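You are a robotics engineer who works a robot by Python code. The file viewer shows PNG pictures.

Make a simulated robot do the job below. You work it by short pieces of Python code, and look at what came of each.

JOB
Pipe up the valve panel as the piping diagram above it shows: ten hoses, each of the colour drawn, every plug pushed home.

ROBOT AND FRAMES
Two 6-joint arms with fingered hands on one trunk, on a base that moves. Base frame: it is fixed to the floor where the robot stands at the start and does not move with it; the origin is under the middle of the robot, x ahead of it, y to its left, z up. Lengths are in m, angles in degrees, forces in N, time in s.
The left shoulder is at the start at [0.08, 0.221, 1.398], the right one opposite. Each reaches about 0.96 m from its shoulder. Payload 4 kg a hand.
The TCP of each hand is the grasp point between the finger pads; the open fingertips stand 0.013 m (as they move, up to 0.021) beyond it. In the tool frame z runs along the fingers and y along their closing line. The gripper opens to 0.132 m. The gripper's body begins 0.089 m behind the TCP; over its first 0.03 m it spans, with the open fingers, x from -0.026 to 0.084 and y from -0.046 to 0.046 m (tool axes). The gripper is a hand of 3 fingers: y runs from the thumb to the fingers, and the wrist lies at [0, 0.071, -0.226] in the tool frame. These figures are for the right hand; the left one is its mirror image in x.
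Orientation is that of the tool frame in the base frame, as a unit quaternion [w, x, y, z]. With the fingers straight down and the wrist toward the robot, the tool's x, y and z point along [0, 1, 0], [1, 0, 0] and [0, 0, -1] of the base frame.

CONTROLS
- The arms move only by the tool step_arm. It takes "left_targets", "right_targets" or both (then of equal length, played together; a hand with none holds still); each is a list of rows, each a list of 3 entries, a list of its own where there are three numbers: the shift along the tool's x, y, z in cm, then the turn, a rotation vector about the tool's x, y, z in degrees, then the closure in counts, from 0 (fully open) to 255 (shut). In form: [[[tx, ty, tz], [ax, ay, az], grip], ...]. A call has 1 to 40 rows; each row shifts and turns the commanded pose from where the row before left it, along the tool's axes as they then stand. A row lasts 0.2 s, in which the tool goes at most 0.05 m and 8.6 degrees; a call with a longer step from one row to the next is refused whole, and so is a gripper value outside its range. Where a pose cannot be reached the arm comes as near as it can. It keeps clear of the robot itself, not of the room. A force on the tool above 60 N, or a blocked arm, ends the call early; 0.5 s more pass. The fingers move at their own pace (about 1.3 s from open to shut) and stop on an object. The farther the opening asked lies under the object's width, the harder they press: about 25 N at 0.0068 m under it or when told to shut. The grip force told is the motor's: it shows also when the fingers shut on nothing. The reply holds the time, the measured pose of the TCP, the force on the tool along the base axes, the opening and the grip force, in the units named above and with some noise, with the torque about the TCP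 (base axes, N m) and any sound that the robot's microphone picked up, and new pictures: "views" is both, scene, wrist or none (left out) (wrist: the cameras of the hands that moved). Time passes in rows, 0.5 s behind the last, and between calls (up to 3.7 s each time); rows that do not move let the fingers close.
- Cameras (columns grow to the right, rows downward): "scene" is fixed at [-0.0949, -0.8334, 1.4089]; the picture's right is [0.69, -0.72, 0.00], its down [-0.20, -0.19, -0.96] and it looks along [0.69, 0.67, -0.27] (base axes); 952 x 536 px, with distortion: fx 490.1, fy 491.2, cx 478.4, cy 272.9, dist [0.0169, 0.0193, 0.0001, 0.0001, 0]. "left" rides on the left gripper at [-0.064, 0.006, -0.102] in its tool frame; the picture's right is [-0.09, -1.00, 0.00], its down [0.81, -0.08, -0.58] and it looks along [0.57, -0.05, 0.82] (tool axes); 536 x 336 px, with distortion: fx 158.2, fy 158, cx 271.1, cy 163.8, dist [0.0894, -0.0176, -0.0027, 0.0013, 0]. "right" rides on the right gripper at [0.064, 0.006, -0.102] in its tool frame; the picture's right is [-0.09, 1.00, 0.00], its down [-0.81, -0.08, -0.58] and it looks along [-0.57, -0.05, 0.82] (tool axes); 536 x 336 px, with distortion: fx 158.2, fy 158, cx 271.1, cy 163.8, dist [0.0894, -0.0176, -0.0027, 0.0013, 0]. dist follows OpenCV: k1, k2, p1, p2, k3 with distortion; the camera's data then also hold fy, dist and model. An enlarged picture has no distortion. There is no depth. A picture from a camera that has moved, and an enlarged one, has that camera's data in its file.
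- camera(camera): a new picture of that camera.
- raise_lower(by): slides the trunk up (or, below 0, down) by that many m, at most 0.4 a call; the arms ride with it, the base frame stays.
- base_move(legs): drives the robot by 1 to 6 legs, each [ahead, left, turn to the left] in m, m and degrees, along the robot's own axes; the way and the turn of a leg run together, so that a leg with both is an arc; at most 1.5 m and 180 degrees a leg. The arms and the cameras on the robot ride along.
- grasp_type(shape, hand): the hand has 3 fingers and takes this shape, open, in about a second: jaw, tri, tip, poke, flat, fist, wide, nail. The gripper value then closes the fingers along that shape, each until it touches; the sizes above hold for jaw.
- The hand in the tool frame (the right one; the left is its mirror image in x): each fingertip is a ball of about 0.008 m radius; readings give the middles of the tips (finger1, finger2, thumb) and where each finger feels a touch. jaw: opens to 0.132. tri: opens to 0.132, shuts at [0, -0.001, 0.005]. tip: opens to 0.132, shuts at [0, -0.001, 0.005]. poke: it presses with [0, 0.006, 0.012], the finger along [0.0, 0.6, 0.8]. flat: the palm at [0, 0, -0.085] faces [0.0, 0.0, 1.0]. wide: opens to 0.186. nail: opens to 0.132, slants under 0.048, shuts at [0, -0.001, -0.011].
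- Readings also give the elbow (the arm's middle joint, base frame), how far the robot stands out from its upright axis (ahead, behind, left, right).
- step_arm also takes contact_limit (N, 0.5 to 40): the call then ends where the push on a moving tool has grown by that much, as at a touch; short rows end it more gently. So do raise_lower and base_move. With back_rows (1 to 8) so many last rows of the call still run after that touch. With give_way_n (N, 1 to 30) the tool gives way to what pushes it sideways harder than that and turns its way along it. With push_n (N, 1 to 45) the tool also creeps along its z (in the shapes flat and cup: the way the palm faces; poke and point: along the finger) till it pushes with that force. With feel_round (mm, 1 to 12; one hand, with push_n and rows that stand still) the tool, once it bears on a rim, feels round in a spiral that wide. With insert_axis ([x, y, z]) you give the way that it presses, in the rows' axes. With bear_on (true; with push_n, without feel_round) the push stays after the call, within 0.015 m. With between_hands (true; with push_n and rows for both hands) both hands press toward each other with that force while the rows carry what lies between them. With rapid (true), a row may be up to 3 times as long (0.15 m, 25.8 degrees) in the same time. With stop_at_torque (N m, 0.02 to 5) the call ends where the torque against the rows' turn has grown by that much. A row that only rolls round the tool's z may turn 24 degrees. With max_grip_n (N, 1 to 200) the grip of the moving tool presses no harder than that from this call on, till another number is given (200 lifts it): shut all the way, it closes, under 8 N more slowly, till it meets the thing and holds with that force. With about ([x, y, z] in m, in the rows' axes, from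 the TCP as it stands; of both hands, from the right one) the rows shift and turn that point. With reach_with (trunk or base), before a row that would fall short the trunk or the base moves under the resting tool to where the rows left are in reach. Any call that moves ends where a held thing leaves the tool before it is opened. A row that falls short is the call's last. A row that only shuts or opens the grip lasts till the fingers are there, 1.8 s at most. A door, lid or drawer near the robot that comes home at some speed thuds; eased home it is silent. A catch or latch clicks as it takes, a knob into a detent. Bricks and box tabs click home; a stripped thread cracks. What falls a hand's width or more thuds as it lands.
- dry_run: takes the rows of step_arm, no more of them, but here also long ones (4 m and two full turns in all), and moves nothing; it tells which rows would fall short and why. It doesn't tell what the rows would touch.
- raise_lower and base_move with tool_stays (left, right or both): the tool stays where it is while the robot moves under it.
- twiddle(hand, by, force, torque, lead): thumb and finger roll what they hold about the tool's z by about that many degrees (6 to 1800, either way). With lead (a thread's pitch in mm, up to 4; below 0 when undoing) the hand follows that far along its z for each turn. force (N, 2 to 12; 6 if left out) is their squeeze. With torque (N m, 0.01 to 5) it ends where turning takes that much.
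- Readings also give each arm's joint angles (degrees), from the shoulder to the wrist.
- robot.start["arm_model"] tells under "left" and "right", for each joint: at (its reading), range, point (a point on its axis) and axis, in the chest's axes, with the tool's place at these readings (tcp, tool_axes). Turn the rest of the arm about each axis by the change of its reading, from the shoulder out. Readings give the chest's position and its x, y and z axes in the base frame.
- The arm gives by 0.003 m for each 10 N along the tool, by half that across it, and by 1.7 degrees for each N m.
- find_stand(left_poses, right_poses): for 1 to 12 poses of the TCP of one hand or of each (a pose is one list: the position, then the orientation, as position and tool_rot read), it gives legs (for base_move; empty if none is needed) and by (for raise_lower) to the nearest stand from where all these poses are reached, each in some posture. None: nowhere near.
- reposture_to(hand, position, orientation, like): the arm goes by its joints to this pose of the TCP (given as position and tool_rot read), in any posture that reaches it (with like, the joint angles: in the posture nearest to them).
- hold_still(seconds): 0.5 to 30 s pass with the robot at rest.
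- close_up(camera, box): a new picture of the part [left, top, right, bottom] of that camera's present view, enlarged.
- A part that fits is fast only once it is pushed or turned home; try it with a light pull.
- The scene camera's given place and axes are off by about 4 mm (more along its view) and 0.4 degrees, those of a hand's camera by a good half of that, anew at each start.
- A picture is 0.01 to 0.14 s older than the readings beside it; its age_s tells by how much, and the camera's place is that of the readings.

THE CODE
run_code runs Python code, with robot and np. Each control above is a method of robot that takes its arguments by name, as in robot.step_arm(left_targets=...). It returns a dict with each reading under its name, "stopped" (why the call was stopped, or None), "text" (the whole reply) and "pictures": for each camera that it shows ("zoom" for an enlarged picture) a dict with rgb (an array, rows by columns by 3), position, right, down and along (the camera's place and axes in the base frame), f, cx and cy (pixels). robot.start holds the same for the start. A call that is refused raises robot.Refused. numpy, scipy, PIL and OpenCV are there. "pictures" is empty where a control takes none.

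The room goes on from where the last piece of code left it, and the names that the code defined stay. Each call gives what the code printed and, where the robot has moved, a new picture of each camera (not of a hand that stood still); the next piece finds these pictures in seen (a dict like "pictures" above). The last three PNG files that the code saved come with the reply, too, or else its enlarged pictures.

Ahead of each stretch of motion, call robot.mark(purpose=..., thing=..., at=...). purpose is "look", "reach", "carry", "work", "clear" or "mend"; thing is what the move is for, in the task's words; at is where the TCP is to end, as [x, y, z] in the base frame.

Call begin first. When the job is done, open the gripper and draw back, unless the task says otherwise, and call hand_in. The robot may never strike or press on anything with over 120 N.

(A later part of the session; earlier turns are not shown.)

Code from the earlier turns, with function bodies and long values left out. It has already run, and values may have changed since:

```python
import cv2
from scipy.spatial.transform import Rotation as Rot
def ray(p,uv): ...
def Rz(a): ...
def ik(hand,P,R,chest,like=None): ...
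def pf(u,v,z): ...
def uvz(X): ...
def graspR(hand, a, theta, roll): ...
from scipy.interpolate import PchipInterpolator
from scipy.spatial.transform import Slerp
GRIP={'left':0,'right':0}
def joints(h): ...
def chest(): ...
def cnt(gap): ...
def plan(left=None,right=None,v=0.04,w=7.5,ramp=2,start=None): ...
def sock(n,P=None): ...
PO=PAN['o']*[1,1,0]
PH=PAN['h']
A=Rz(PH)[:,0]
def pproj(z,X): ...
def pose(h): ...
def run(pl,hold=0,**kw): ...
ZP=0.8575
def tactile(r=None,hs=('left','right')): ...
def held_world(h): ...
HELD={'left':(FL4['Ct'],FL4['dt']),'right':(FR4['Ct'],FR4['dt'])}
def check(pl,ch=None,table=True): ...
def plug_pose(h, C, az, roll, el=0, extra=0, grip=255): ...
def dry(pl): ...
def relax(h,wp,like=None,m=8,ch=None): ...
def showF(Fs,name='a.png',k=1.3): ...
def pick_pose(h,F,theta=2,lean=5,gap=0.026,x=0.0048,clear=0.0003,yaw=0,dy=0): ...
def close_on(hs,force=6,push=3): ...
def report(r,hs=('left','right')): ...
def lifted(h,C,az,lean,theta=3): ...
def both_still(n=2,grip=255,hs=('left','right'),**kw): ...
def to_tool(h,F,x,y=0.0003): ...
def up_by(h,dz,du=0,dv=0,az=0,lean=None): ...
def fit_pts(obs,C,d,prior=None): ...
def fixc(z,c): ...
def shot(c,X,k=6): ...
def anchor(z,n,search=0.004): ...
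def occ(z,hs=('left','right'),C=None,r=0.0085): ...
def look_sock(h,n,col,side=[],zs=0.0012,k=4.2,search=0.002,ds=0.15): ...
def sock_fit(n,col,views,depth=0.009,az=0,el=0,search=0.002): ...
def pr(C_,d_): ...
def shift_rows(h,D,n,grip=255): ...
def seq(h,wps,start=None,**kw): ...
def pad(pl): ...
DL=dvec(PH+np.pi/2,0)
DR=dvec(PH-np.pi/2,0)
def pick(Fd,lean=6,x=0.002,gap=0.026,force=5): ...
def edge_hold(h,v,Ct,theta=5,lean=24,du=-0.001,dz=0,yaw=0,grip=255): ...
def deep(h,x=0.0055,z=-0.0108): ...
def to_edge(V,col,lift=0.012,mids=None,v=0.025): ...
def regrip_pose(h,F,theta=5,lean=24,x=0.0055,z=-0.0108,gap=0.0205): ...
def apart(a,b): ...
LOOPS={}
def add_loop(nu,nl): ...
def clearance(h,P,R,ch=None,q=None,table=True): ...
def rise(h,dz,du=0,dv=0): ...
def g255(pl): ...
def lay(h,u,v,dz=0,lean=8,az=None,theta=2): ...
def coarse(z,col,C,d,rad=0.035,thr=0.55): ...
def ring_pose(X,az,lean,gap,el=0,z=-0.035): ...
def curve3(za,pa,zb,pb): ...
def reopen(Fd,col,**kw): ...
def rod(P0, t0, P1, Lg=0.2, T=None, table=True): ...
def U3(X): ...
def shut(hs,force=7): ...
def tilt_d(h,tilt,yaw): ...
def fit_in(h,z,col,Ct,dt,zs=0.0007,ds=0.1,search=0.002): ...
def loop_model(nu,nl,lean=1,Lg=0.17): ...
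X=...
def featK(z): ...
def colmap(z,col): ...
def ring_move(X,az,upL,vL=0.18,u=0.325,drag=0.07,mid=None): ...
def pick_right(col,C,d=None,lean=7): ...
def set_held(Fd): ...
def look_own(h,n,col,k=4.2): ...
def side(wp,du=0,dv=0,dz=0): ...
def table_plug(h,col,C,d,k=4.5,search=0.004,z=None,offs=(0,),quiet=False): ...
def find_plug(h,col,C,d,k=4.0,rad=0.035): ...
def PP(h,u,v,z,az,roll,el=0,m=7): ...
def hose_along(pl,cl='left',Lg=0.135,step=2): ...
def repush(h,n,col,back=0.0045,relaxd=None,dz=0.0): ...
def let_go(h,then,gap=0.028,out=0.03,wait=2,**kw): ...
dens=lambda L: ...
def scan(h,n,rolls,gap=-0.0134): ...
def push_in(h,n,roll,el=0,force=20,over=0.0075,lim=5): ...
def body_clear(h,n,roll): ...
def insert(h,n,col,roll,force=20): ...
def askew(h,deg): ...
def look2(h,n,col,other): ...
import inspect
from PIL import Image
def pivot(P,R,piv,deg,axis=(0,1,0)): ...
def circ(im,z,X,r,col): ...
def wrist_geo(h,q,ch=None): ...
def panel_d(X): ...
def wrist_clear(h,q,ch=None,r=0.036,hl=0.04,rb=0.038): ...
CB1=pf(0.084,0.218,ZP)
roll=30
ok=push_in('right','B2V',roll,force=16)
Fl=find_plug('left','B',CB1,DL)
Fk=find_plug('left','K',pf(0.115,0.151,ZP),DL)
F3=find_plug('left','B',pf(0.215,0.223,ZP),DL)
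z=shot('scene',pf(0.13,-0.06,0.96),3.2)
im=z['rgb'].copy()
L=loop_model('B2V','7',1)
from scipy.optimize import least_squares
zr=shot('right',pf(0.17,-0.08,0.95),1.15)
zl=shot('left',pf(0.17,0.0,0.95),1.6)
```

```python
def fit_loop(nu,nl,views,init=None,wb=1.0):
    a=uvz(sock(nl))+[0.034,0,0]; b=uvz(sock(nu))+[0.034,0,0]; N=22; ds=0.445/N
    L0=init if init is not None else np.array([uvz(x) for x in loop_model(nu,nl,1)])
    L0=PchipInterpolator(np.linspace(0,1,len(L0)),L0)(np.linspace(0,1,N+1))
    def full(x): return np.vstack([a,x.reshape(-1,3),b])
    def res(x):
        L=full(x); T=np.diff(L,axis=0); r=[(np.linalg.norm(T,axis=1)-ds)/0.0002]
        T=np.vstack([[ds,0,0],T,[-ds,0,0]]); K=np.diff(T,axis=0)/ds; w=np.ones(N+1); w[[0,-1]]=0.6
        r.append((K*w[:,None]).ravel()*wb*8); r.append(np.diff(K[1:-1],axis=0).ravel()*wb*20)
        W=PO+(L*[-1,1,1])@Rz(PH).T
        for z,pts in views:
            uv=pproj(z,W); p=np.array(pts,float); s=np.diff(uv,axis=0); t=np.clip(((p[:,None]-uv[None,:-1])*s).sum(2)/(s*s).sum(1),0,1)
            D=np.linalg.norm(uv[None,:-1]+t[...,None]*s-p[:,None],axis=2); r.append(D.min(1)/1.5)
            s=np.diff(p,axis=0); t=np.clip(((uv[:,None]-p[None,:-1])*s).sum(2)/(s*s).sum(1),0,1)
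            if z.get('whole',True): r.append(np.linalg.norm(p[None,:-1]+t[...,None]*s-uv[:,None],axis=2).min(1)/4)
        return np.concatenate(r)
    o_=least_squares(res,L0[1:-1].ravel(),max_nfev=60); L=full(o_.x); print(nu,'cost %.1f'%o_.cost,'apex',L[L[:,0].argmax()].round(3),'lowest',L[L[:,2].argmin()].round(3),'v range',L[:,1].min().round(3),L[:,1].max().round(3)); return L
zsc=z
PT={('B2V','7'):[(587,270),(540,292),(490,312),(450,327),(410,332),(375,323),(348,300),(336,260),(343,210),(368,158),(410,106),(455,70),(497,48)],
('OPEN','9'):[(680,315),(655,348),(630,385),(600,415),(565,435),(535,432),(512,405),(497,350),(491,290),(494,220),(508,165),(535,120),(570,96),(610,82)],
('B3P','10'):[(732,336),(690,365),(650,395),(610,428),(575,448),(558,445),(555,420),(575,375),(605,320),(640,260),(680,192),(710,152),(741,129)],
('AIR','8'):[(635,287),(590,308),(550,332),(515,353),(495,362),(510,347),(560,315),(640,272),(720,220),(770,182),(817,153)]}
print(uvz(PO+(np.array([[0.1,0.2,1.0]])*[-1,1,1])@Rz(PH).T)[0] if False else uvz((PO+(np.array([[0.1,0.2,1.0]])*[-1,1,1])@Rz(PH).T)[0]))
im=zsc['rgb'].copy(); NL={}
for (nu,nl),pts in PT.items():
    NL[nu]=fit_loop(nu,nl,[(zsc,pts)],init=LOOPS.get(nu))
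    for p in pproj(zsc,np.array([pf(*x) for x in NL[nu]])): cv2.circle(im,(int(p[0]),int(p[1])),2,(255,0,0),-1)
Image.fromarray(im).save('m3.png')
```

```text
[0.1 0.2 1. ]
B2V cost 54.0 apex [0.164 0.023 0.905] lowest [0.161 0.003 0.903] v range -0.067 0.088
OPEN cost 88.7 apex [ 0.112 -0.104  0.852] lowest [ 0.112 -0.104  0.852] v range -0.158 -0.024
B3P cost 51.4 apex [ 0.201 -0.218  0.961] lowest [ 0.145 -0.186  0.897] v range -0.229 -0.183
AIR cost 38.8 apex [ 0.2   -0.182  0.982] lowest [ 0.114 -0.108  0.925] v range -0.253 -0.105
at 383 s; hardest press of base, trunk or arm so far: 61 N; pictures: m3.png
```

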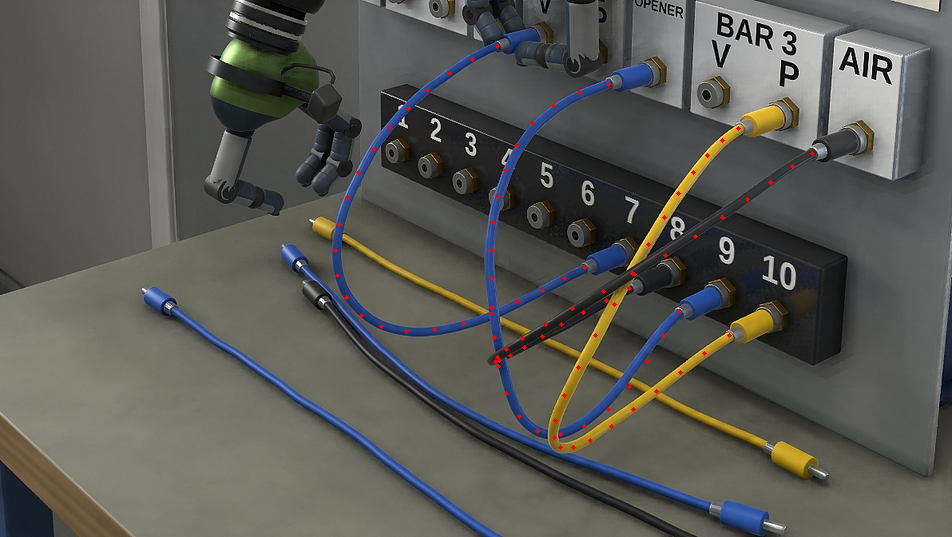

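```python
zr2=dict(zr); zr2['whole']=False
def fit_loop(nu,nl,views,init=None,wb=1.0,reg=0.03):
    a=uvz(sock(nl))+[0.034,0,0]; b=uvz(sock(nu))+[0.034,0,0]; N=22; ds=0.445/N
    L0=init if init is not None else np.array([uvz(x) for x in loop_model(nu,nl,0.3)])
    L0=PchipInterpolator(np.linspace(0,1,len(L0)),L0)(np.linspace(0,1,N+1))
    def full(x): return np.vstack([a,x.reshape(-1,3),b])
    def res(x):
        L=full(x); T=np.diff(L,axis=0); r=[(np.linalg.norm(T,axis=1)-ds)/0.0003]
        T=np.vstack([[ds,0,0],T,[-ds,0,0]]); K=np.diff(T,axis=0)/ds; w=np.ones(N+1); w[[0,-1]]=0.6
        r.append((K*w[:,None]).ravel()*wb*8); r.append(np.diff(K[1:-1],axis=0).ravel()*wb*20); r.append([max(0,0.19-L[:,0].max())/0.005])
        W=PO+(L*[-1,1,1])@Rz(PH).T
        for z,pts in views:
            p=np.array(pts,float)
            if z.get('whole',True):
                uv=pproj(z,W); s=np.diff(uv,axis=0); t=np.clip(((p[:,None]-uv[None,:-1])*s).sum(2)/(s*s).sum(1),0,1)
                r.append(np.linalg.norm(uv[None,:-1]+t[...,None]*s-p[:,None],axis=2).min(1)/1.5)
                s=np.diff(p,axis=0); t=np.clip(((uv[:,None]-p[None,:-1])*s).sum(2)/(s*s).sum(1),0,1)
                r.append(np.linalg.norm(p[None,:-1]+t[...,None]*s-uv[:,None],axis=2).min(1)/4)
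            else:
                Wd=PchipInterpolator(np.arange(N+1),W)(np.linspace(0,N,300))
                for pp in p:
                    o_,v=ray(z,pp); v=v/np.linalg.norm(v); r.append([np.linalg.norm(np.cross(Wd-o_,v),axis=1).min()/0.0015])
        return np.concatenate(r)
    o_=least_squares(res,L0[1:-1].ravel(),max_nfev=80); L=full(o_.x); print(nu,'cost %.1f'%o_.cost,'apex',L[L[:,0].argmax()].round(3),'lowest',L[L[:,2].argmin()].round(3),'v range',L[:,1].min().round(3),L[:,1].max().round(3)); return L
pr=np.array([(612,230),(590,150),(565,75),(543,2),(245,165),(232,90),(220,2)])/2
NL['B2V']=fit_loop('B2V','7',[(zsc,PT[('B2V','7')]),(zr2,pr)]); NL['OPEN']=fit_loop('OPEN','9',[(zsc,PT[('OPEN','9')])])
print(NL['B2V'].round(3)[::2]); print(NL['OPEN'].round(3)[::2])
im=zsc['rgb'].copy()
for nu in NL:
    for p in pproj(zsc,np.array([pf(*x) for x in NL[nu]])): cv2.circle(im,(int(p[0]),int(p[1])),2,(255,0,0),-1)
Image.fromarray(im).save('m3.png')
```

```text
B2V cost 98.7 apex [0.169 0.023 0.91 ] lowest [ 0.156 -0.014  0.905] v range -0.066 0.061
OPEN cost 61.0 apex [ 0.189 -0.15   0.943] lowest [ 0.12  -0.158  0.885] v range -0.159 -0.083
[[ 0.034 -0.066  0.935]
 [ 0.073 -0.06   0.926]
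 [ 0.11  -0.05   0.917]
 [ 0.144 -0.029  0.907]
 [ 0.165  0.004  0.905]
 [ 0.168  0.04   0.92 ]
 [ 0.157  0.06   0.952]
 [ 0.143  0.057  0.989]
 [ 0.13   0.041  1.024]
 [ 0.108  0.025  1.053]
 [ 0.073  0.021  1.072]
 [ 0.034  0.028  1.075]]
[[ 0.034 -0.154  0.935]
 [ 0.065 -0.156  0.909]
 [ 0.101 -0.157  0.89 ]
 [ 0.141 -0.159  0.886]
 [ 0.174 -0.157  0.907]
 [ 0.189 -0.15   0.943]
 [ 0.185 -0.137  0.981]
 [ 0.169 -0.12   1.015]
 [ 0.145 -0.103  1.042]
 [ 0.113 -0.089  1.062]
 [ 0.074 -0.083  1.073]
 [ 0.034 -0.084  1.075]]
at 383 s; hardest press of base, trunk or arm so far: 61 N; pictures: m3.png
```

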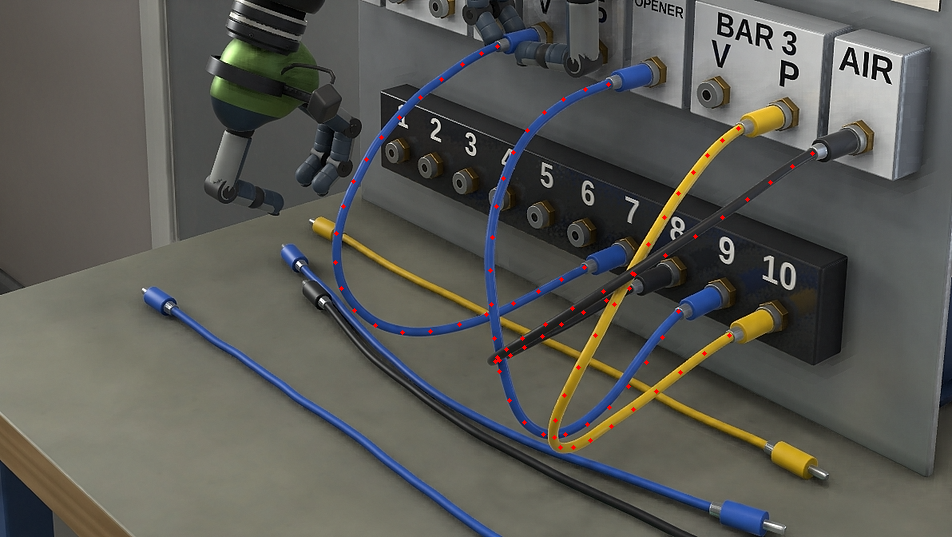

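```python
def loop_init(nu,nl):
    a=uvz(sock(nl))+[0.034,0,0]; b=uvz(sock(nu))+[0.034,0,0]; t=np.linspace(0,1,200); s=0.5-0.5*np.cos(np.pi*t)
    L=a+(b-a)*s[:,None]+np.outer(np.sin(np.pi*t),[0.168,0,-0.05]); c=np.r_[0,np.cumsum(np.linalg.norm(np.diff(L,axis=0),axis=1))]
    return PchipInterpolator(c/c[-1],L)(np.linspace(0,1,23))
NL['B2V']=fit_loop('B2V','7',[(zsc,PT[('B2V','7')]),(zr2,pr)],init=loop_init('B2V','7')); print(NL['B2V'].round(3)[::2])
for k in NL: LOOPS[k]=dens(NL[k])
for ln in (7,9,11):
    e=pick_pose('left',Fl,theta=2,lean=ln,gap=0.024,x=0.002); q=ik('left',e[0],e[1],chest(),joints('left')); print(ln,q.round(0),clearance('left',e[0],e[1],q=q,table=False)[:4],wrist_clear('left',q)[:2])
```

```text
B2V cost 52.5 apex [ 0.21  -0.013  0.975] lowest [ 0.149 -0.037  0.912] v range -0.066 0.028
[[ 0.034 -0.066  0.935]
 [ 0.073 -0.059  0.925]
 [ 0.111 -0.049  0.916]
 [ 0.149 -0.037  0.912]
 [ 0.186 -0.026  0.924]
 [ 0.208 -0.016  0.955]
 [ 0.205 -0.01   0.994]
 [ 0.182 -0.004  1.027]
 [ 0.149  0.004  1.048]
 [ 0.112  0.013  1.062]
 [ 0.074  0.022  1.07 ]
 [ 0.034  0.028  1.075]]
7 [  6.  22.   0.  45. -12. -98. -17.] [(-11.3, 'sB1V', 'wrist'), (2.2, 'upblock', 'wrist'), (7.8, 'sPUMP', 'wrist'), (9.7, 'sB1P', 'wrist')] [(np.float64(10.6), 'sB1V', 'wcyl'), (np.float64(14.0), 'sPUMP', 'wcyl')]
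9 [  6.  20.   0.  49. -11. -98. -17.] [(-3.4, 'sB1V', 'wrist'), (10.0, 'upblock', 'wrist'), (12.6, 'sPUMP', 'wrist'), (16.8, 'sB1P', 'wrist')] [(np.float64(18.3), 'sB1V', 'wcyl'), (np.float64(21.3), 'sB1P', 'wcyl')]
11 [  6.  18.   0.  52. -11. -97. -18.] [(4.6, 'sB1V', 'wrist'), (17.9, 'upblock', 'wrist'), (18.0, 'sPUMP', 'wrist'), (24.2, 'sB1P', 'wrist')] [(np.float64(26.1), 'sB1V', 'wcyl'), (np.float64(28.9), 'sB1P', 'wcyl')]
at 383 s; hardest press of base, trunk or arm so far: 61 N; pictures: none, as the robot has not moved
```

```python
try: print(uvz(X) if np.ndim(X)==1 else 'X n/a', uvz(upL[0]))
except Exception as ex: print(ex)
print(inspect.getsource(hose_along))
e=pick_pose('left',Fl,theta=2,lean=9,gap=0.024,x=0.002)
pL=seq('left',[(e[0]+[0,0,0.013],e[1],e[2]),e],v=0.012,ramp=1)
waitR=relax('right',ring_pose(pf(0.27,0.0,1.09),-50,35,0.045,el=-5),m=8)
midR=(pf(0.12,0.025,1.125),Slerp([0,1],Rot.from_matrix([pose('right')[1],waitR[1]]))(0.35).as_matrix(),cnt(0.03))
pR=let_go('right',[midR,waitR],v=0.035,gap=0.026)
pl=pad({'left':pL,'right':pR}); check(pl,table=False); print(dry(pl),len(pL),len(pR))
for i in range(0,len(pR),2):
    P,R,_=pR[i]; q=ik('right',P,R,chest(),joints('right') if i==0 else q); print(i,uvz(P),q.round(0),clearance('right',P,R,q=q)[:3])
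```

```text
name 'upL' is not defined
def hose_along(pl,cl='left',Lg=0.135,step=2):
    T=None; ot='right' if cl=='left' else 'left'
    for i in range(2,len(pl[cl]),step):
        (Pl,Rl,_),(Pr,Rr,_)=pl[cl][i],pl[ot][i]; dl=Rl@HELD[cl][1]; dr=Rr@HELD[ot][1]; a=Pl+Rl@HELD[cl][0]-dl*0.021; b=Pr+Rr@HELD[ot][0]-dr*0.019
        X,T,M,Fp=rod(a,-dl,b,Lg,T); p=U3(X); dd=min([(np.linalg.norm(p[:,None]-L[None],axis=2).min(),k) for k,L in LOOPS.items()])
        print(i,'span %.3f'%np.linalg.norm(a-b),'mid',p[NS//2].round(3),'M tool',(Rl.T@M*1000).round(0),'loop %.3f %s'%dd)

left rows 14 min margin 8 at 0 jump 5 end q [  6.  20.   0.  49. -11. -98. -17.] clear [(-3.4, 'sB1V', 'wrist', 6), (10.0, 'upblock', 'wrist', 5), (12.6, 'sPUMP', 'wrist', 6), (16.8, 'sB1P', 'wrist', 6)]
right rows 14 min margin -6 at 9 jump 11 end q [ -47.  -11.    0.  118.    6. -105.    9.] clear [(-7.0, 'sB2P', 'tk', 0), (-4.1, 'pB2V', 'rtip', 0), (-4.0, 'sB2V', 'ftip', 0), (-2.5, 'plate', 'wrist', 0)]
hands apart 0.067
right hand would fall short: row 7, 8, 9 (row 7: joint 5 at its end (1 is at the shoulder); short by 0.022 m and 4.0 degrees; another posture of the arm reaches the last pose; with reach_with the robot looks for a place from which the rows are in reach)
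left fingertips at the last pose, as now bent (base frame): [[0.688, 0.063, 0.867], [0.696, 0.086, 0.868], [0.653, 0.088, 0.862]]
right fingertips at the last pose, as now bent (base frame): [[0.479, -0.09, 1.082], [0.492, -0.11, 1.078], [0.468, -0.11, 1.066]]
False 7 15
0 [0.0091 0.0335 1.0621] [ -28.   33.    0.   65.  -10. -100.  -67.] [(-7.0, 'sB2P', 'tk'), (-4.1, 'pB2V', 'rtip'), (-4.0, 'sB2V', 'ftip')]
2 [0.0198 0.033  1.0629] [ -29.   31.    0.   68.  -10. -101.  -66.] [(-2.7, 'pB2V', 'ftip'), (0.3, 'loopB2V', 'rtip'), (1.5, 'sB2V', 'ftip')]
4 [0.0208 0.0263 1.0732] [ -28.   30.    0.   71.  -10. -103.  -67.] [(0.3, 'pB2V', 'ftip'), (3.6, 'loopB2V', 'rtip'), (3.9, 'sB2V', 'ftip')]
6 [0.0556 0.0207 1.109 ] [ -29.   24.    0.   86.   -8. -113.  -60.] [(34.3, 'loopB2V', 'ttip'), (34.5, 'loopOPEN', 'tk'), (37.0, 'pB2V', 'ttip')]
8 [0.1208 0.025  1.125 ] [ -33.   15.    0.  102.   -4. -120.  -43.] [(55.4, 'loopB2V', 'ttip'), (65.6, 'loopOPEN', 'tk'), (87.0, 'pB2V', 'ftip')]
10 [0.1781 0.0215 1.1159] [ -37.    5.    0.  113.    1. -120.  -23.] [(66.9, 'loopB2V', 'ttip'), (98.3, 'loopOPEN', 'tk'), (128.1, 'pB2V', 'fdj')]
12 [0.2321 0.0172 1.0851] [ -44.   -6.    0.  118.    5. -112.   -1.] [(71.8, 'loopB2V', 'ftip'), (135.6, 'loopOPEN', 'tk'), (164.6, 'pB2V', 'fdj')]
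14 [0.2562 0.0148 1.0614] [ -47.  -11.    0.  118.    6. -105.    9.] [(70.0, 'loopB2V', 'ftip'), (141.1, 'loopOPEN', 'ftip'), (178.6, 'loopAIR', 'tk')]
at 383 s; hardest press of base, trunk or arm so far: 61 N; pictures: scene
```

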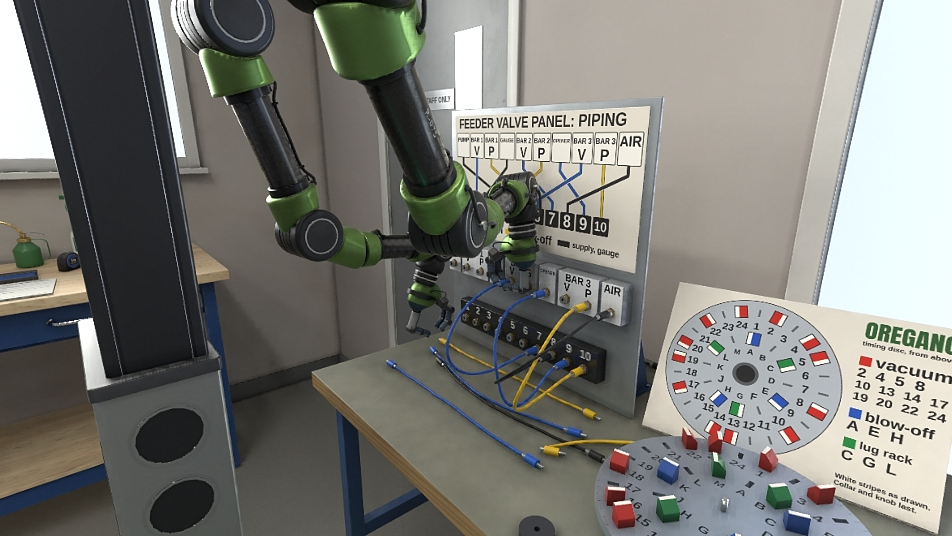

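```python
def rpath(h,path,m=6,skip=0):
    q=joints(h); out=[]
    for i,w in enumerate(path):
        w2=w if i<=skip else relax(h,w,like=q,m=m); q2=ik(h,w2[0],w2[1],chest(),q); q=q if q2 is None else q2; out.append(w2)
    return out
midR=relax('right',midR,m=8); pR=rpath('right',let_go('right',[midR,waitR],v=0.035,gap=0.026,w=6.5),skip=3)
pl=pad({'left':pL,'right':pR}); check(pl,table=False)
if dry(pl):
    robot.mark(purpose='reach',thing='blue hose, left plug',at=e[0].round(3).tolist())
    r=run(pl); G=table_plug('left','B',Fl['C'],Fl['d'],search=0.002); showF([G],'m2.png')
    if abs(G['Ct'][0]-0.002)<0.002 and abs(G['Ct'][1])<0.0035:
        r=close_on(['left'],5,3); HELD['left']=(np.array([G['Ct'][0],0,-0.0062]),np.array([np.cos(0.03),0,0.03]))
        z=shot('left',held_world('left')[0],3); Image.fromarray(z['rgb']).save('m3.png')
```

```text
left rows 16 min margin 8 at 0 jump 5 end q [  6.  20.   0.  49. -11. -98. -17.] clear [(-3.4, 'sB1V', 'wrist', 6), (10.0, 'upblock', 'wrist', 5), (12.6, 'sPUMP', 'wrist', 6), (16.8, 'sB1P', 'wrist', 6)]
right rows 16 min margin 6 at 7 jump 10 end q [ -47.  -11.    0.  118.    6. -105.    9.] clear [(-7.0, 'sB2P', 'tk', 0), (-4.1, 'pB2V', 'rtip', 0), (-4.0, 'sB2V', 'ftip', 0), (-2.5, 'plate', 'wrist', 0)]
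hands apart 0.067
t 386.8 stopped None chest z 1.5849 ['hardest press of base, trunk or arm so far: 61 N']
  left uvz [0.0869 0.2142 0.8525] F [-0.1, 0.2, -0.5] M [-0.01, 0.03, 0.02] gap 0.0242 gf 0.0 q [6, 18, 0, 52, -12, -99, -17]
  right uvz [0.2585 0.0137 1.064 ] F [-0.4, -0.1, 0.1] M [0.02, 0.0, 0.01] gap 0.0438 gf 0.0 q [-49, -12, 0, 120, 6, -105, 10]
  err left [-0.5 -0.8  0.9] mm 0.17 deg
  err right [-2.4 -0.8  2.6] mm 0.25 deg
left table plug [0.0886 0.2171 0.8574] az 76.6 moved [-1.3  0.1 -0. ] tool [ 2.6 -1.5 -5.1] [85] rms 0.62
t 388.8 stopped None chest z 1.585 ['left_mean force: [0.8, -0.02, 3.0]', 'right_mean force: [-0.18, 0.09, 0.47]', 'hardest press of base, trunk or arm so far: 61 N']
  left uvz [0.0868 0.2138 0.852 ] F [1.3, 0.7, 3.8] M [0.02, 0.0, -0.01] gap 0.0073 gf 5.3 q [6, 19, 0, 51, -12, -99, -17]
  left gf 5.3 gap 0.0073 touch [[-0.0089, 0.0079, -0.0072], [0.0117, 0.0068, -0.0056], [0.0003, -0.0052, -0.0099]]
at 389 s; hardest press of base, trunk or arm so far: 61 N; pictures: scene, right, left, m2.png, m3.png
```

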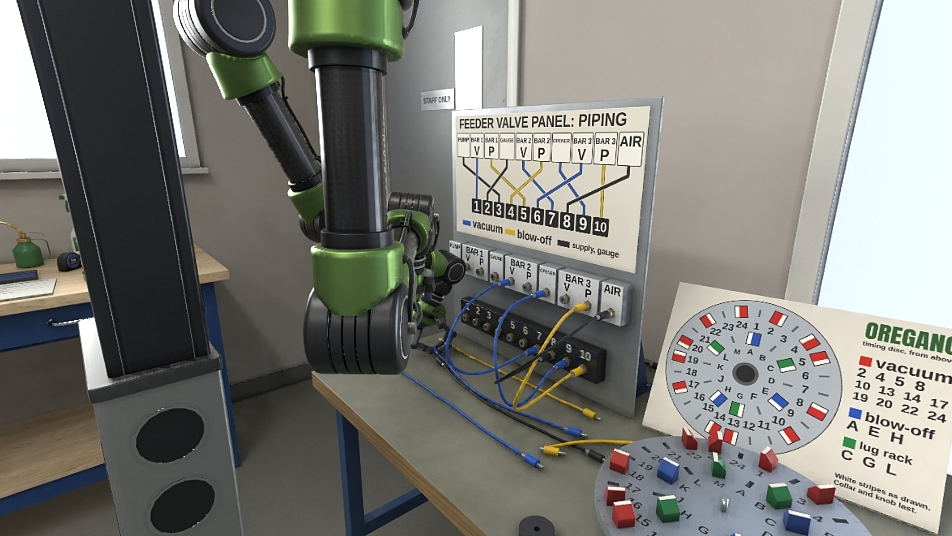

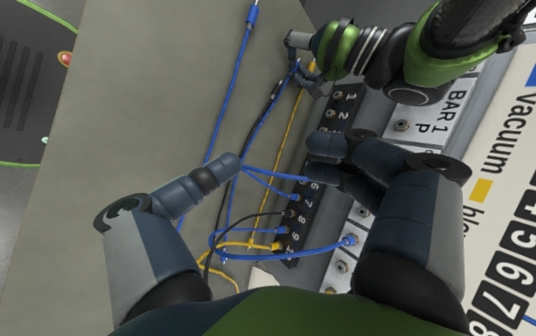

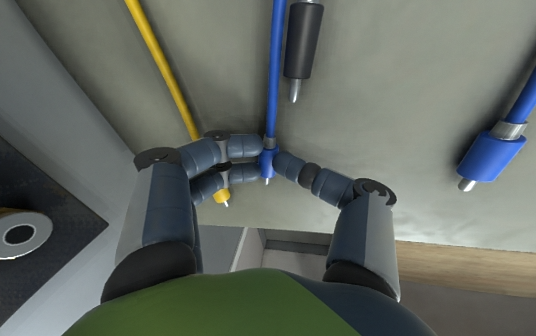

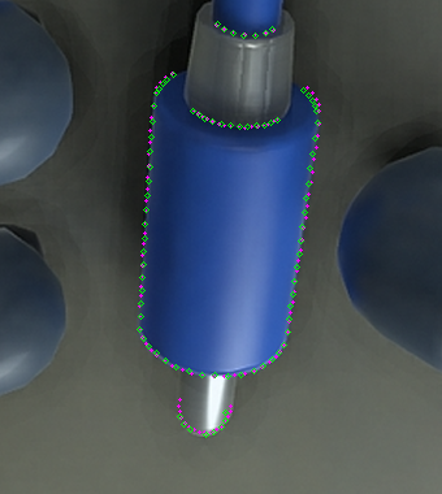

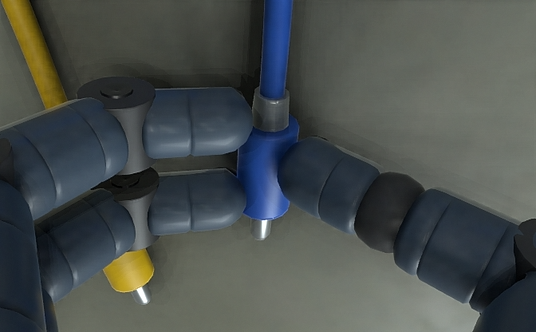

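```python
upL=plug_pose('left',pf(0.345,0.27,1.0),112,36,el=24)
P,R=pose('left')
wl=[rise('left',0.02,du=0.004,dv=0.003),plug_pose('left',pf(0.15,0.245,0.925),88,17,el=10),plug_pose('left',pf(0.26,0.27,0.975),102,28,el=19),upL]
hv=ring_pose(pf(0.29,0.06,1.0),-66,24,0.055,el=-14,z=-0.032)
pL=seq('left',wl,v=0.025); pR=seq('right',[hv],v=0.012,w=4); pl=pad({'left':pL,'right':[pR[0]]*max(0,len(pL)-len(pR))+pR}); check(pl,table=False)
if dry(pl):
    robot.mark(purpose='carry',thing='blue hose out from under the loops',at=upL[0].round(3).tolist())
    r=run(pl); tactile(hs=['left'])
    za=shot('right',pf(0.26,0.08,0.9),1.0); zb=shot('scene',pf(0.26,0.08,0.92),3.5); zc=shot('left',pf(0.26,0.08,0.9),1.0)
    save_=lambda z,n,k=2:Image.fromarray(cv2.resize(z['rgb'],None,fx=k,fy=k,interpolation=cv2.INTER_CUBIC)).save(n)
    save_(za,'m1.png'); save_(zb,'m2.png',1); save_(zc,'m3.png')
```

```text
left rows 15 min margin 7 at 6 jump 11 end q [  1. -36.   0. 122. -22. -98.  22.] clear [(-2.8, 'sB1V', 'wrist', 0), (10.7, 'upblock', 'wrist', 0), (14.3, 'sPUMP', 'wrist', 0), (16.2, 'sB1P', 'wrist', 0)]
right rows 15 min margin 10 at 0 jump 3 end q [ -52.    0.    0.   94.   20. -102.   29.] clear [(59.8, 'loopB2V', 'fdj', 9), (142.4, 'loopOPEN', 'ftip', 0), (180.0, 'loopAIR', 'tk', 0), (180.6, 'pB2V', 'fk', 8)]
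hands apart 0.044
t 392.9 stopped None chest z 1.5842 ['hardest press of base, trunk or arm so far: 61 N']
  left uvz [0.3413 0.2718 0.9936] F [0.0, -0.2, -0.9] M [0.03, 0.01, -0.02] gap 0.006 gf 5.1 q [1, -37, 0, 122, -22, -98, 22]
  right uvz [0.282  0.0722 0.9712] F [-0.3, -0.1, 0.0] M [0.01, -0.02, -0.01] gap 0.0547 gf 0.0 q [-52, 0, 0, 95, 20, -102, 29]
  err left [ 0.3  0.6 -0.8] mm 0.26 deg
  err right [-1.   0.6 -0.4] mm 0.06 deg
  left gf 5.1 gap 0.006 touch [[-0.008, 0.0065, -0.0035], [0.0099, 0.0057, -0.004], [-0.0002, -0.0059, -0.0073]]
at 393 s; hardest press of base, trunk or arm so far: 61 N; pictures: scene, right, left, m1.png, m2.png, m3.png
```

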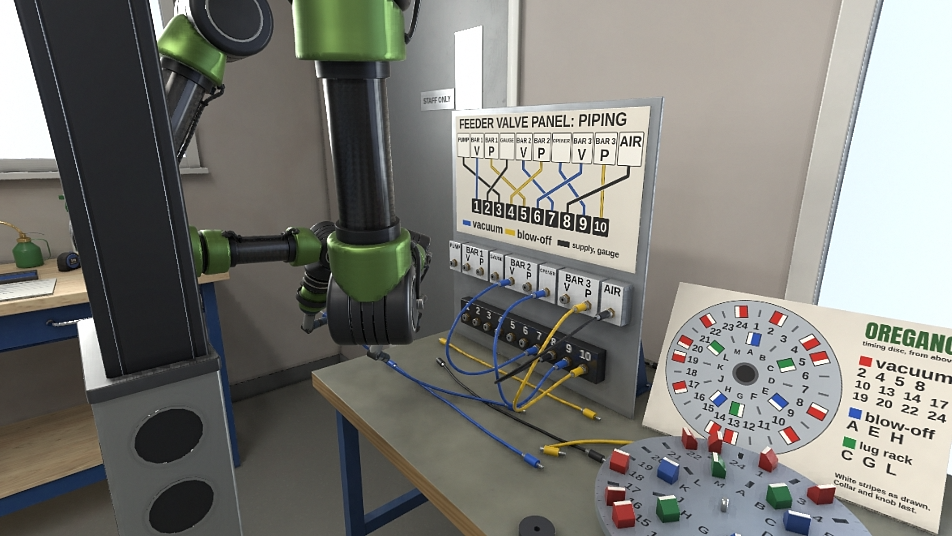

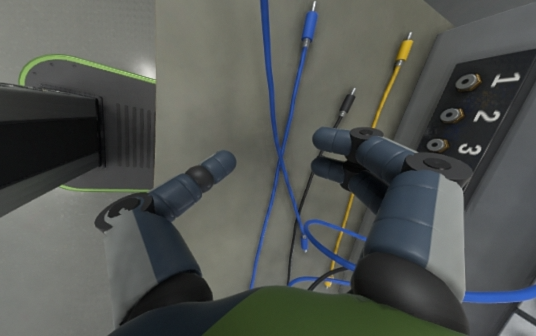

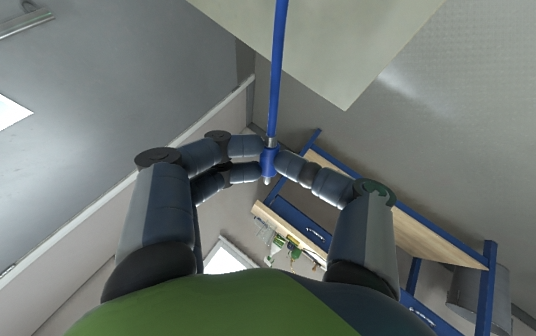

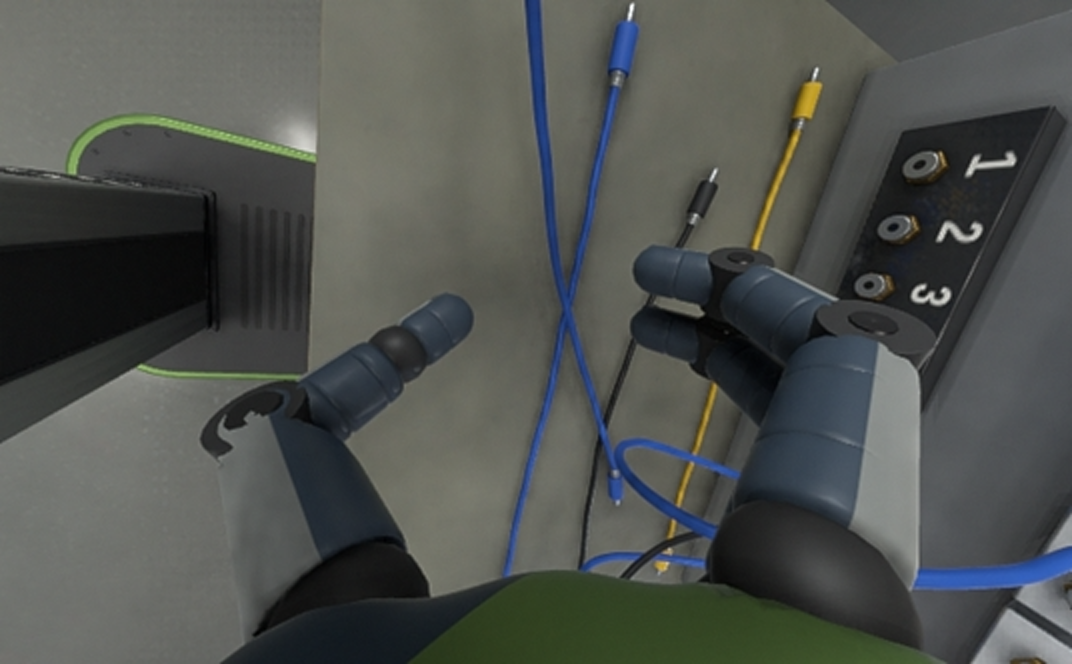

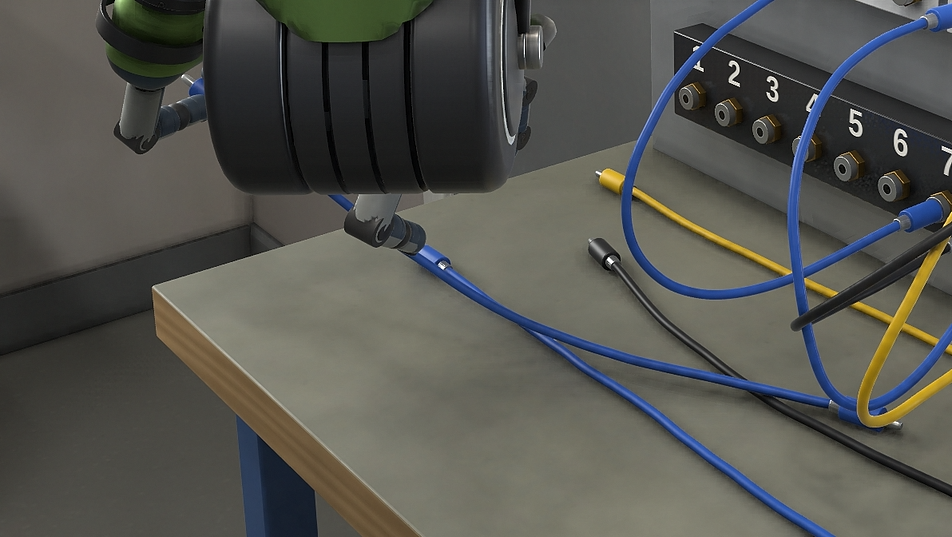

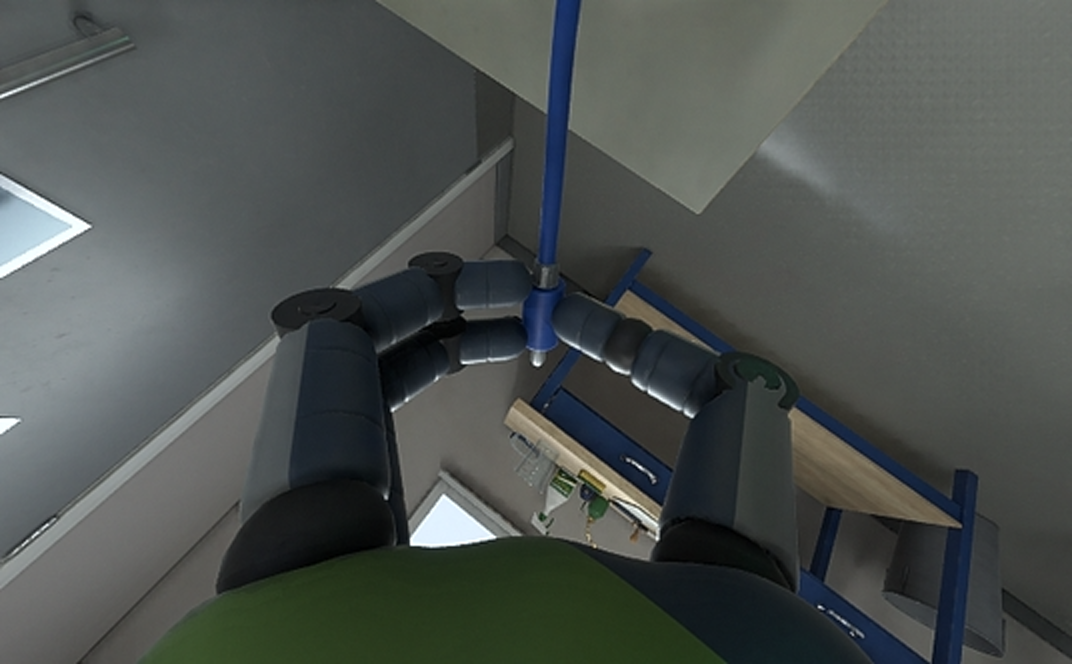

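```python
pa=np.array([(533,5),(538,100),(548,200),(557,265),(568,312),(583,365),(600,420),(612,466)])/2
Xs=curve3(za,pa,zb,[(330,197),(420,259),(470,293),(520,320),(580,345),(650,365),(750,386),(830,404)])
C,d=held_world('left'); z=shot('left',C,4.2); G=fit_in('left',z,'B',np.array([0.003,0,-0.005]),HELD['left'][1],zs=0.002,ds=0.15); print(G['Ct']*1000,G['tilt'],G['yaw'],G['rms'],G['n']); showF([G],'m2.png')
```

```text
[0.2961 0.1748 0.9356] 0.5
[0.2847 0.1496 0.9247] 0.3
[0.2626 0.114  0.9016] 0.2
[0.2411 0.0796 0.8833] 0.2
[0.2195 0.0473 0.8711] 0.1
[0.1914 0.0038 0.863 ] 0.2
[ 0.1589 -0.0487  0.8603] 0.2
[ 0.1302 -0.1002  0.8589] 0.0
[ 4.4486 -0.5596 -1.3761] 0.8301085768156359 -0.6287141642691555 0.4909327994185033 [56]
at 393 s; hardest press of base, trunk or arm so far: 61 N; pictures: m2.png
```

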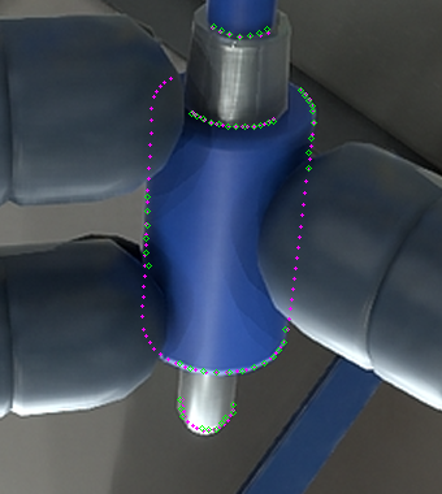

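```python
HELD['left']=(np.array([0.004,0,-0.003]),HELD['left'][1])
def ring_plan(X,az,upL,vL=0.18,u=0.325,drag=0.07,u0=0.295,el=-18):
    at=ring_pose(X,az,20,0.055,el=el,z=-0.032); Pl=pose('left')+(255,)
    pl=plan(right=[at],v=0.022,ramp=1); pl['right'].append((at[0],at[1],255)); pl['left']=[Pl]*len(pl['right']); check(pl); pl.pop('left')
    g0=GRIP['right']; GRIP['right']=255; x=uvz(X)
    wr=[ring_pose(pf(u0,vL-0.18,0.945),az-10,28,0,el=-8,z=-0.022),ring_pose(pf(0.31,vL-0.28,0.965),-82,32,0,z=-0.022),ring_pose(pf(u,vL-0.375,0.932),-90,23,0,z=-0.022),lay('right',u+0.002,vL-0.39,0.004,lean=11)]
    wl=[plug_pose('left',pf(0.34,vL+0.07,0.985),104,33,el=18),plug_pose('left',pf(0.335,vL+0.045,0.95),97,26,el=10),plug_pose('left',pf(0.332,vL+0.012,0.90),91,17,el=4),lay('left',0.33,vL,0.002,lean=10)]
    p2=plan(left=wl,right=wr,v=0.027,start={'left':Pl[:2],'right':at[:2]}); GRIP['right']=g0
    P,R=wr[-1][:2]; o=pf(0,0,0); R2=graspR('right',DR,2,14)
    p2['right']+=[(P+pf(-0.003,0,0.002)-o,R,cnt(0.048)),(P+pf(-0.005,0,0.012)-o,R,cnt(0.072)),(P+pf(-0.006,0,0.02)-o,R,cnt(0.08)),(P+pf(-0.006,0,0.022)-o,R,cnt(0.08)),(P+pf(-0.008,-0.003,0.035)-o,R2,cnt(0.08))]; p2=pad(p2)
    P,R=wl[-1][:2]; PL=P+pf(0,drag,0)-o; p2['left']+=[(P+(PL-P)*t,R,255) for t in(0.15,0.38,0.62,0.85,1.0)]; p2=pad(p2); check(p2)
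    return pl,p2,at,wr
pl,p2,at,wr=ring_plan(Xs[2],-58,upL); print(dry(pl))
for i in range(0,len(p2['right']),2): print(i,uvz(p2['left'][i][0]),uvz(p2['right'][i][0]),clearance('right',*p2['right'][i][:2])[:2])
```

```text
right rows 8 min margin 13 at 0 jump 8 end q [-50.  16.   0.  57.  22. -88.  11.] clear [(21.0, 'table', 'ttip', 7), (43.6, 'loopB2V', 'wrist', 7), (128.4, 'loopOPEN', 'wrist', 7), (137.5, 'pB2V', 'wrist', 7)]
left rows 8 min margin 16 at 0 jump 1 end q [  1. -36.   0. 122. -22. -99.  22.] clear [(127.4, 'table', 'tk', 0), (211.2, 'loopB2V', 'cam', 0), (287.0, 'sPUMP', 'rk', 0), (290.5, 'sB1V', 'rk', 0)]
hands apart 0.024
left rows 28 min margin 11 at 16 jump 5 end q [  21.  -18.    0.   93.  -12. -102.  -20.] clear [(4.9, 'table', 'ttip', 18), (155.0, 'loopB2V', 'wrist', 18), (237.1, 'pB2V', 'wrist', 18), (240.0, 'sB1V', 'wrist', 25)]
right rows 28 min margin 9 at 21 jump 38 end q [ -22.  -20.    0.  101.    9. -105.   24.] clear [(6.9, 'table', 'ttip', 18), (22.5, 'loopB2V', 'fk', 6), (49.7, 'loopB3P', 'fk', 23), (54.0, 'loopAIR', 'fk', 13)]
hands apart 0.040
True
0 [0.3413 0.2718 0.9936] [0.2582 0.1277 0.873 ] [(21.0, 'table', 'ttip'), (43.6, 'loopB2V', 'wrist')]
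2 [0.3408 0.268  0.993 ] [0.2646 0.1061 0.8851] [(32.8, 'table', 'ttip'), (54.1, 'loopB2V', 'wrist')]
4 [0.3395 0.2593 0.989 ] [0.2759 0.0612 0.9067] [(51.4, 'table', 'tk'), (53.1, 'loopB2V', 'fp')]
6 [0.3379 0.2492 0.9825] [0.2852 0.0139 0.9236] [(22.5, 'loopB2V', 'fk'), (64.9, 'table', 'tk')]
8 [0.3359 0.2382 0.9709] [ 0.2916 -0.035   0.9369] [(36.5, 'loopB2V', 'rk'), (76.1, 'table', 'tk')]
10 [0.3337 0.2256 0.952 ] [ 0.2967 -0.0851  0.9458] [(67.7, 'loopB2V', 'rk'), (74.5, 'loopOPEN', 'fk')]
12 [0.3324 0.2111 0.9326] [ 0.3037 -0.1353  0.9416] [(61.7, 'loopAIR', 'fk'), (67.7, 'loopOPEN', 'fk')]
14 [0.3316 0.1952 0.9103] [ 0.312  -0.1823  0.9238] [(55.0, 'loopAIR', 'fk'), (60.2, 'loopB3P', 'fk')]
16 [0.3297 0.1802 0.8715] [ 0.3224 -0.2028  0.8812] [(30.8, 'table', 'ttip'), (56.6, 'loopB3P', 'fk')]
18 [0.3287 0.1762 0.8536] [ 0.3256 -0.2047  0.8559] [(6.9, 'table', 'ttip'), (63.9, 'loopB3P', 'fk')]
20 [0.3287 0.1762 0.8536] [ 0.3206 -0.2047  0.8679] [(18.9, 'table', 'ttip'), (55.1, 'loopB3P', 'fk')]
22 [0.3287 0.1762 0.8536] [ 0.3196 -0.2047  0.8779] [(28.9, 'table', 'ttip'), (51.9, 'loopB3P', 'fk')]
24 [0.3287 0.1867 0.8536] [ 0.3176 -0.2077  0.8909] [(41.0, 'table', 'ttip'), (49.7, 'loopB3P', 'fk')]
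26 [0.3287 0.2196 0.8536] [ 0.3176 -0.2077  0.8909] [(41.0, 'table', 'ttip'), (49.7, 'loopB3P', 'fk')]
28 [0.3287 0.2462 0.8536] [ 0.3176 -0.2077  0.8909] [(41.0, 'table', 'ttip'), (49.7, 'loopB3P', 'fk')]
at 393 s; hardest press of base, trunk or arm so far: 61 N; pictures: scene
```

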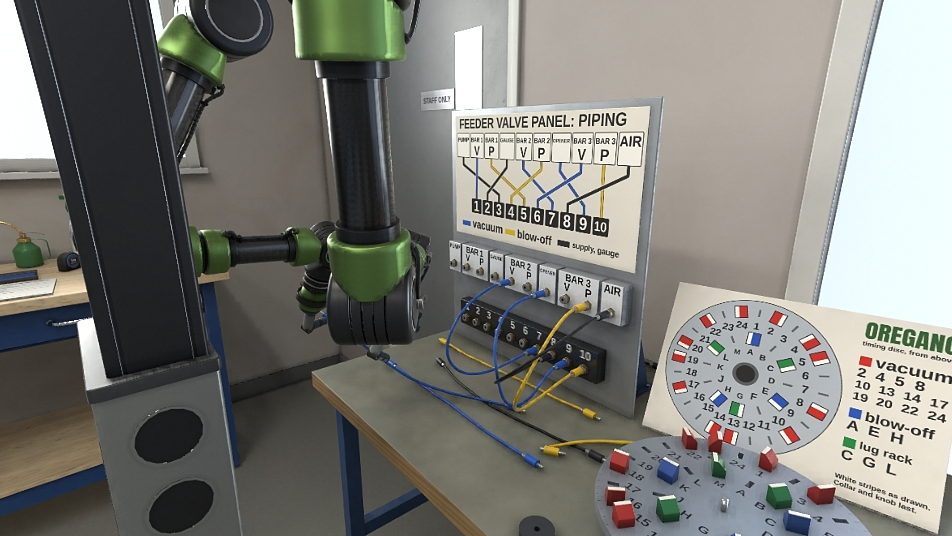

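```python
robot.mark(purpose='reach',thing='blue hose, to lead its far end',at=at[0].round(3).tolist()); r=run(pl)
if not r['stopped'] and dry(p2):
    robot.mark(purpose='carry',thing='blue hose, far end to the front',at=wr[-1][0].round(3).tolist()); r=run(p2); tactile(hs=['left'])
    z=shot('right',pf(0.32,-0.23,ZP),2.0); save_(z,'m2.png',1)
```

```text
t 397.2 stopped None chest z 1.5842 ['hardest press of base, trunk or arm so far: 61 N']
  right uvz [0.2573 0.1276 0.8732] F [-0.4, -0.2, 0.0] M [0.02, -0.03, 0.03] gap 0.0 gf 16.1 q [-50, 16, 0, 57, 23, -88, 12]
  err right [ 0.9 -0.2  0.2] mm 0.29 deg
t 405.3 stopped None chest z 1.5827 ['hardest press of base, trunk or arm so far: 61 N']
  left uvz [0.3288 0.2476 0.8535] F [-0.4, -1.0, 0.9] M [0.01, -0.01, -0.01] gap 0.0065 gf 5.0 q [22, -18, 0, 93, -13, -102, -21]
  right uvz [ 0.3164 -0.2086  0.8906] F [0.4, -1.0, 0.6] M [0.01, -0.01, 0.01] gap 0.0796 gf 0.0 q [-23, -21, 0, 101, 9, -106, 24]
  err left [ 0.1  1.4 -0.1] mm 0.20 deg
  err right [ 1.1 -1.  -0.3] mm 0.34 deg
  left gf 5.0 gap 0.0065 touch [[-0.0088, 0.0071, -0.0036], [0.008, 0.0072, -0.0039], [0.0004, -0.0057, -0.0076]]
at 405 s; hardest press of base, trunk or arm so far: 61 N; pictures: scene, right, left, m2.png
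```

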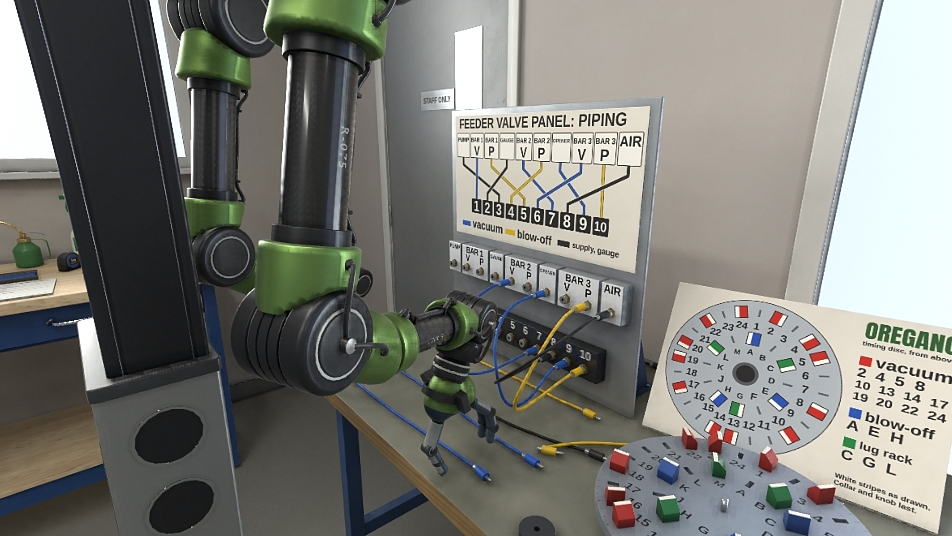

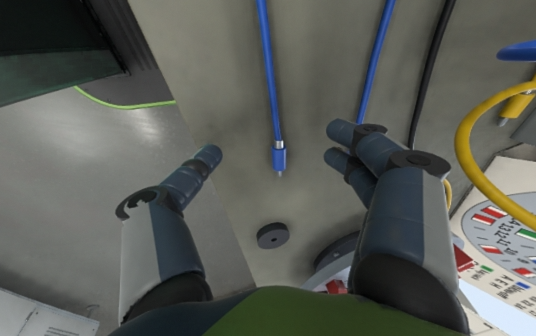

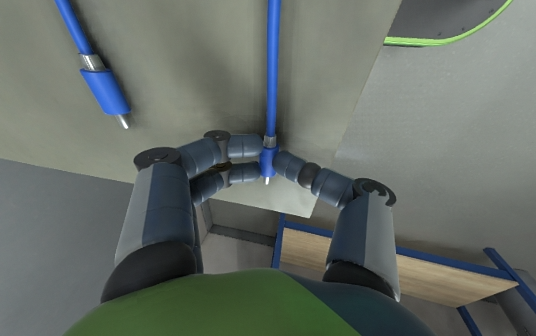

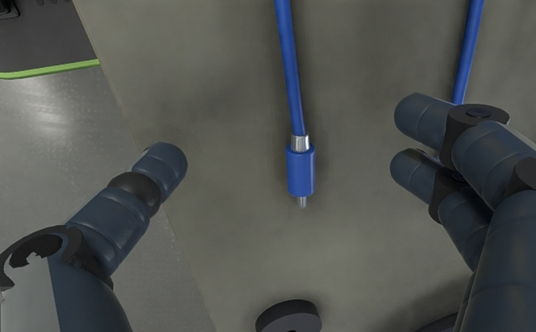

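```python
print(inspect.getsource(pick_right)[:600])
G,ok=pick_right('B',pf(0.31,-0.236,ZP)); print(ok)
Gl=table_plug('left','B',held_world('left')[0],DL,search=0.003); showF([Gl,G],'m2.png')
```

```text
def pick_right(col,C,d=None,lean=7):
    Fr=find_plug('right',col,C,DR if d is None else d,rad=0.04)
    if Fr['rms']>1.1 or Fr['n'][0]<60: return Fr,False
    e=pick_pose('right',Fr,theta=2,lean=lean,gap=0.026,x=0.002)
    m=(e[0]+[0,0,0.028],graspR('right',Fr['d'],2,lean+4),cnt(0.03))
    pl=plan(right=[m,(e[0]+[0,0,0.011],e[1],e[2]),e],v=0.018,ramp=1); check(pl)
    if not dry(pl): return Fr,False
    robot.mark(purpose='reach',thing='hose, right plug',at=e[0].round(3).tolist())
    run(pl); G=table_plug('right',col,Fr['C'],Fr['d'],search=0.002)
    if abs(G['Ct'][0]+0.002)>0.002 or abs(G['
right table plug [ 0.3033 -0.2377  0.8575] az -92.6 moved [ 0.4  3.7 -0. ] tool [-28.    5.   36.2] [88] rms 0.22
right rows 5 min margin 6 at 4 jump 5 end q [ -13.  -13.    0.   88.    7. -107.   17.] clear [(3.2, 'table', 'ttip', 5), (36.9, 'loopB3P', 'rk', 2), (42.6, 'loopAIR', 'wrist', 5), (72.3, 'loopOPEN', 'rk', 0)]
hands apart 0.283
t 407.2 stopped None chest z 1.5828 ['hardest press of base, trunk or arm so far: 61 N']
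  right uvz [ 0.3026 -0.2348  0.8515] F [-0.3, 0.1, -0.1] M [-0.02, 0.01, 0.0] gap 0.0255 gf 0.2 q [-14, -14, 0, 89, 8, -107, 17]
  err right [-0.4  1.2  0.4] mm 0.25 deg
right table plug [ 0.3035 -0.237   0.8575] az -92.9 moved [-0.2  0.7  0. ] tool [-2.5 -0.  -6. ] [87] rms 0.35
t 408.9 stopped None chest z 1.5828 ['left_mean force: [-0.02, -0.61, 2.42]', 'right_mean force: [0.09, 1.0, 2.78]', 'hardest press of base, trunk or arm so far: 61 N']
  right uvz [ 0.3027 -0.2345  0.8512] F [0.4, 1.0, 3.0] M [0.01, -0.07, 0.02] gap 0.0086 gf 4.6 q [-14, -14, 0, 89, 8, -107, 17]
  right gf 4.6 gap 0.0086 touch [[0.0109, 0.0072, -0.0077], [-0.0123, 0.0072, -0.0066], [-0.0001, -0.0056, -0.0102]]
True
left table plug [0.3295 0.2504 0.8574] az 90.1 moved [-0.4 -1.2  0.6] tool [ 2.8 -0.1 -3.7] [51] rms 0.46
at 409 s; hardest press of base, trunk or arm so far: 61 N; pictures: scene, right, m2.png
```

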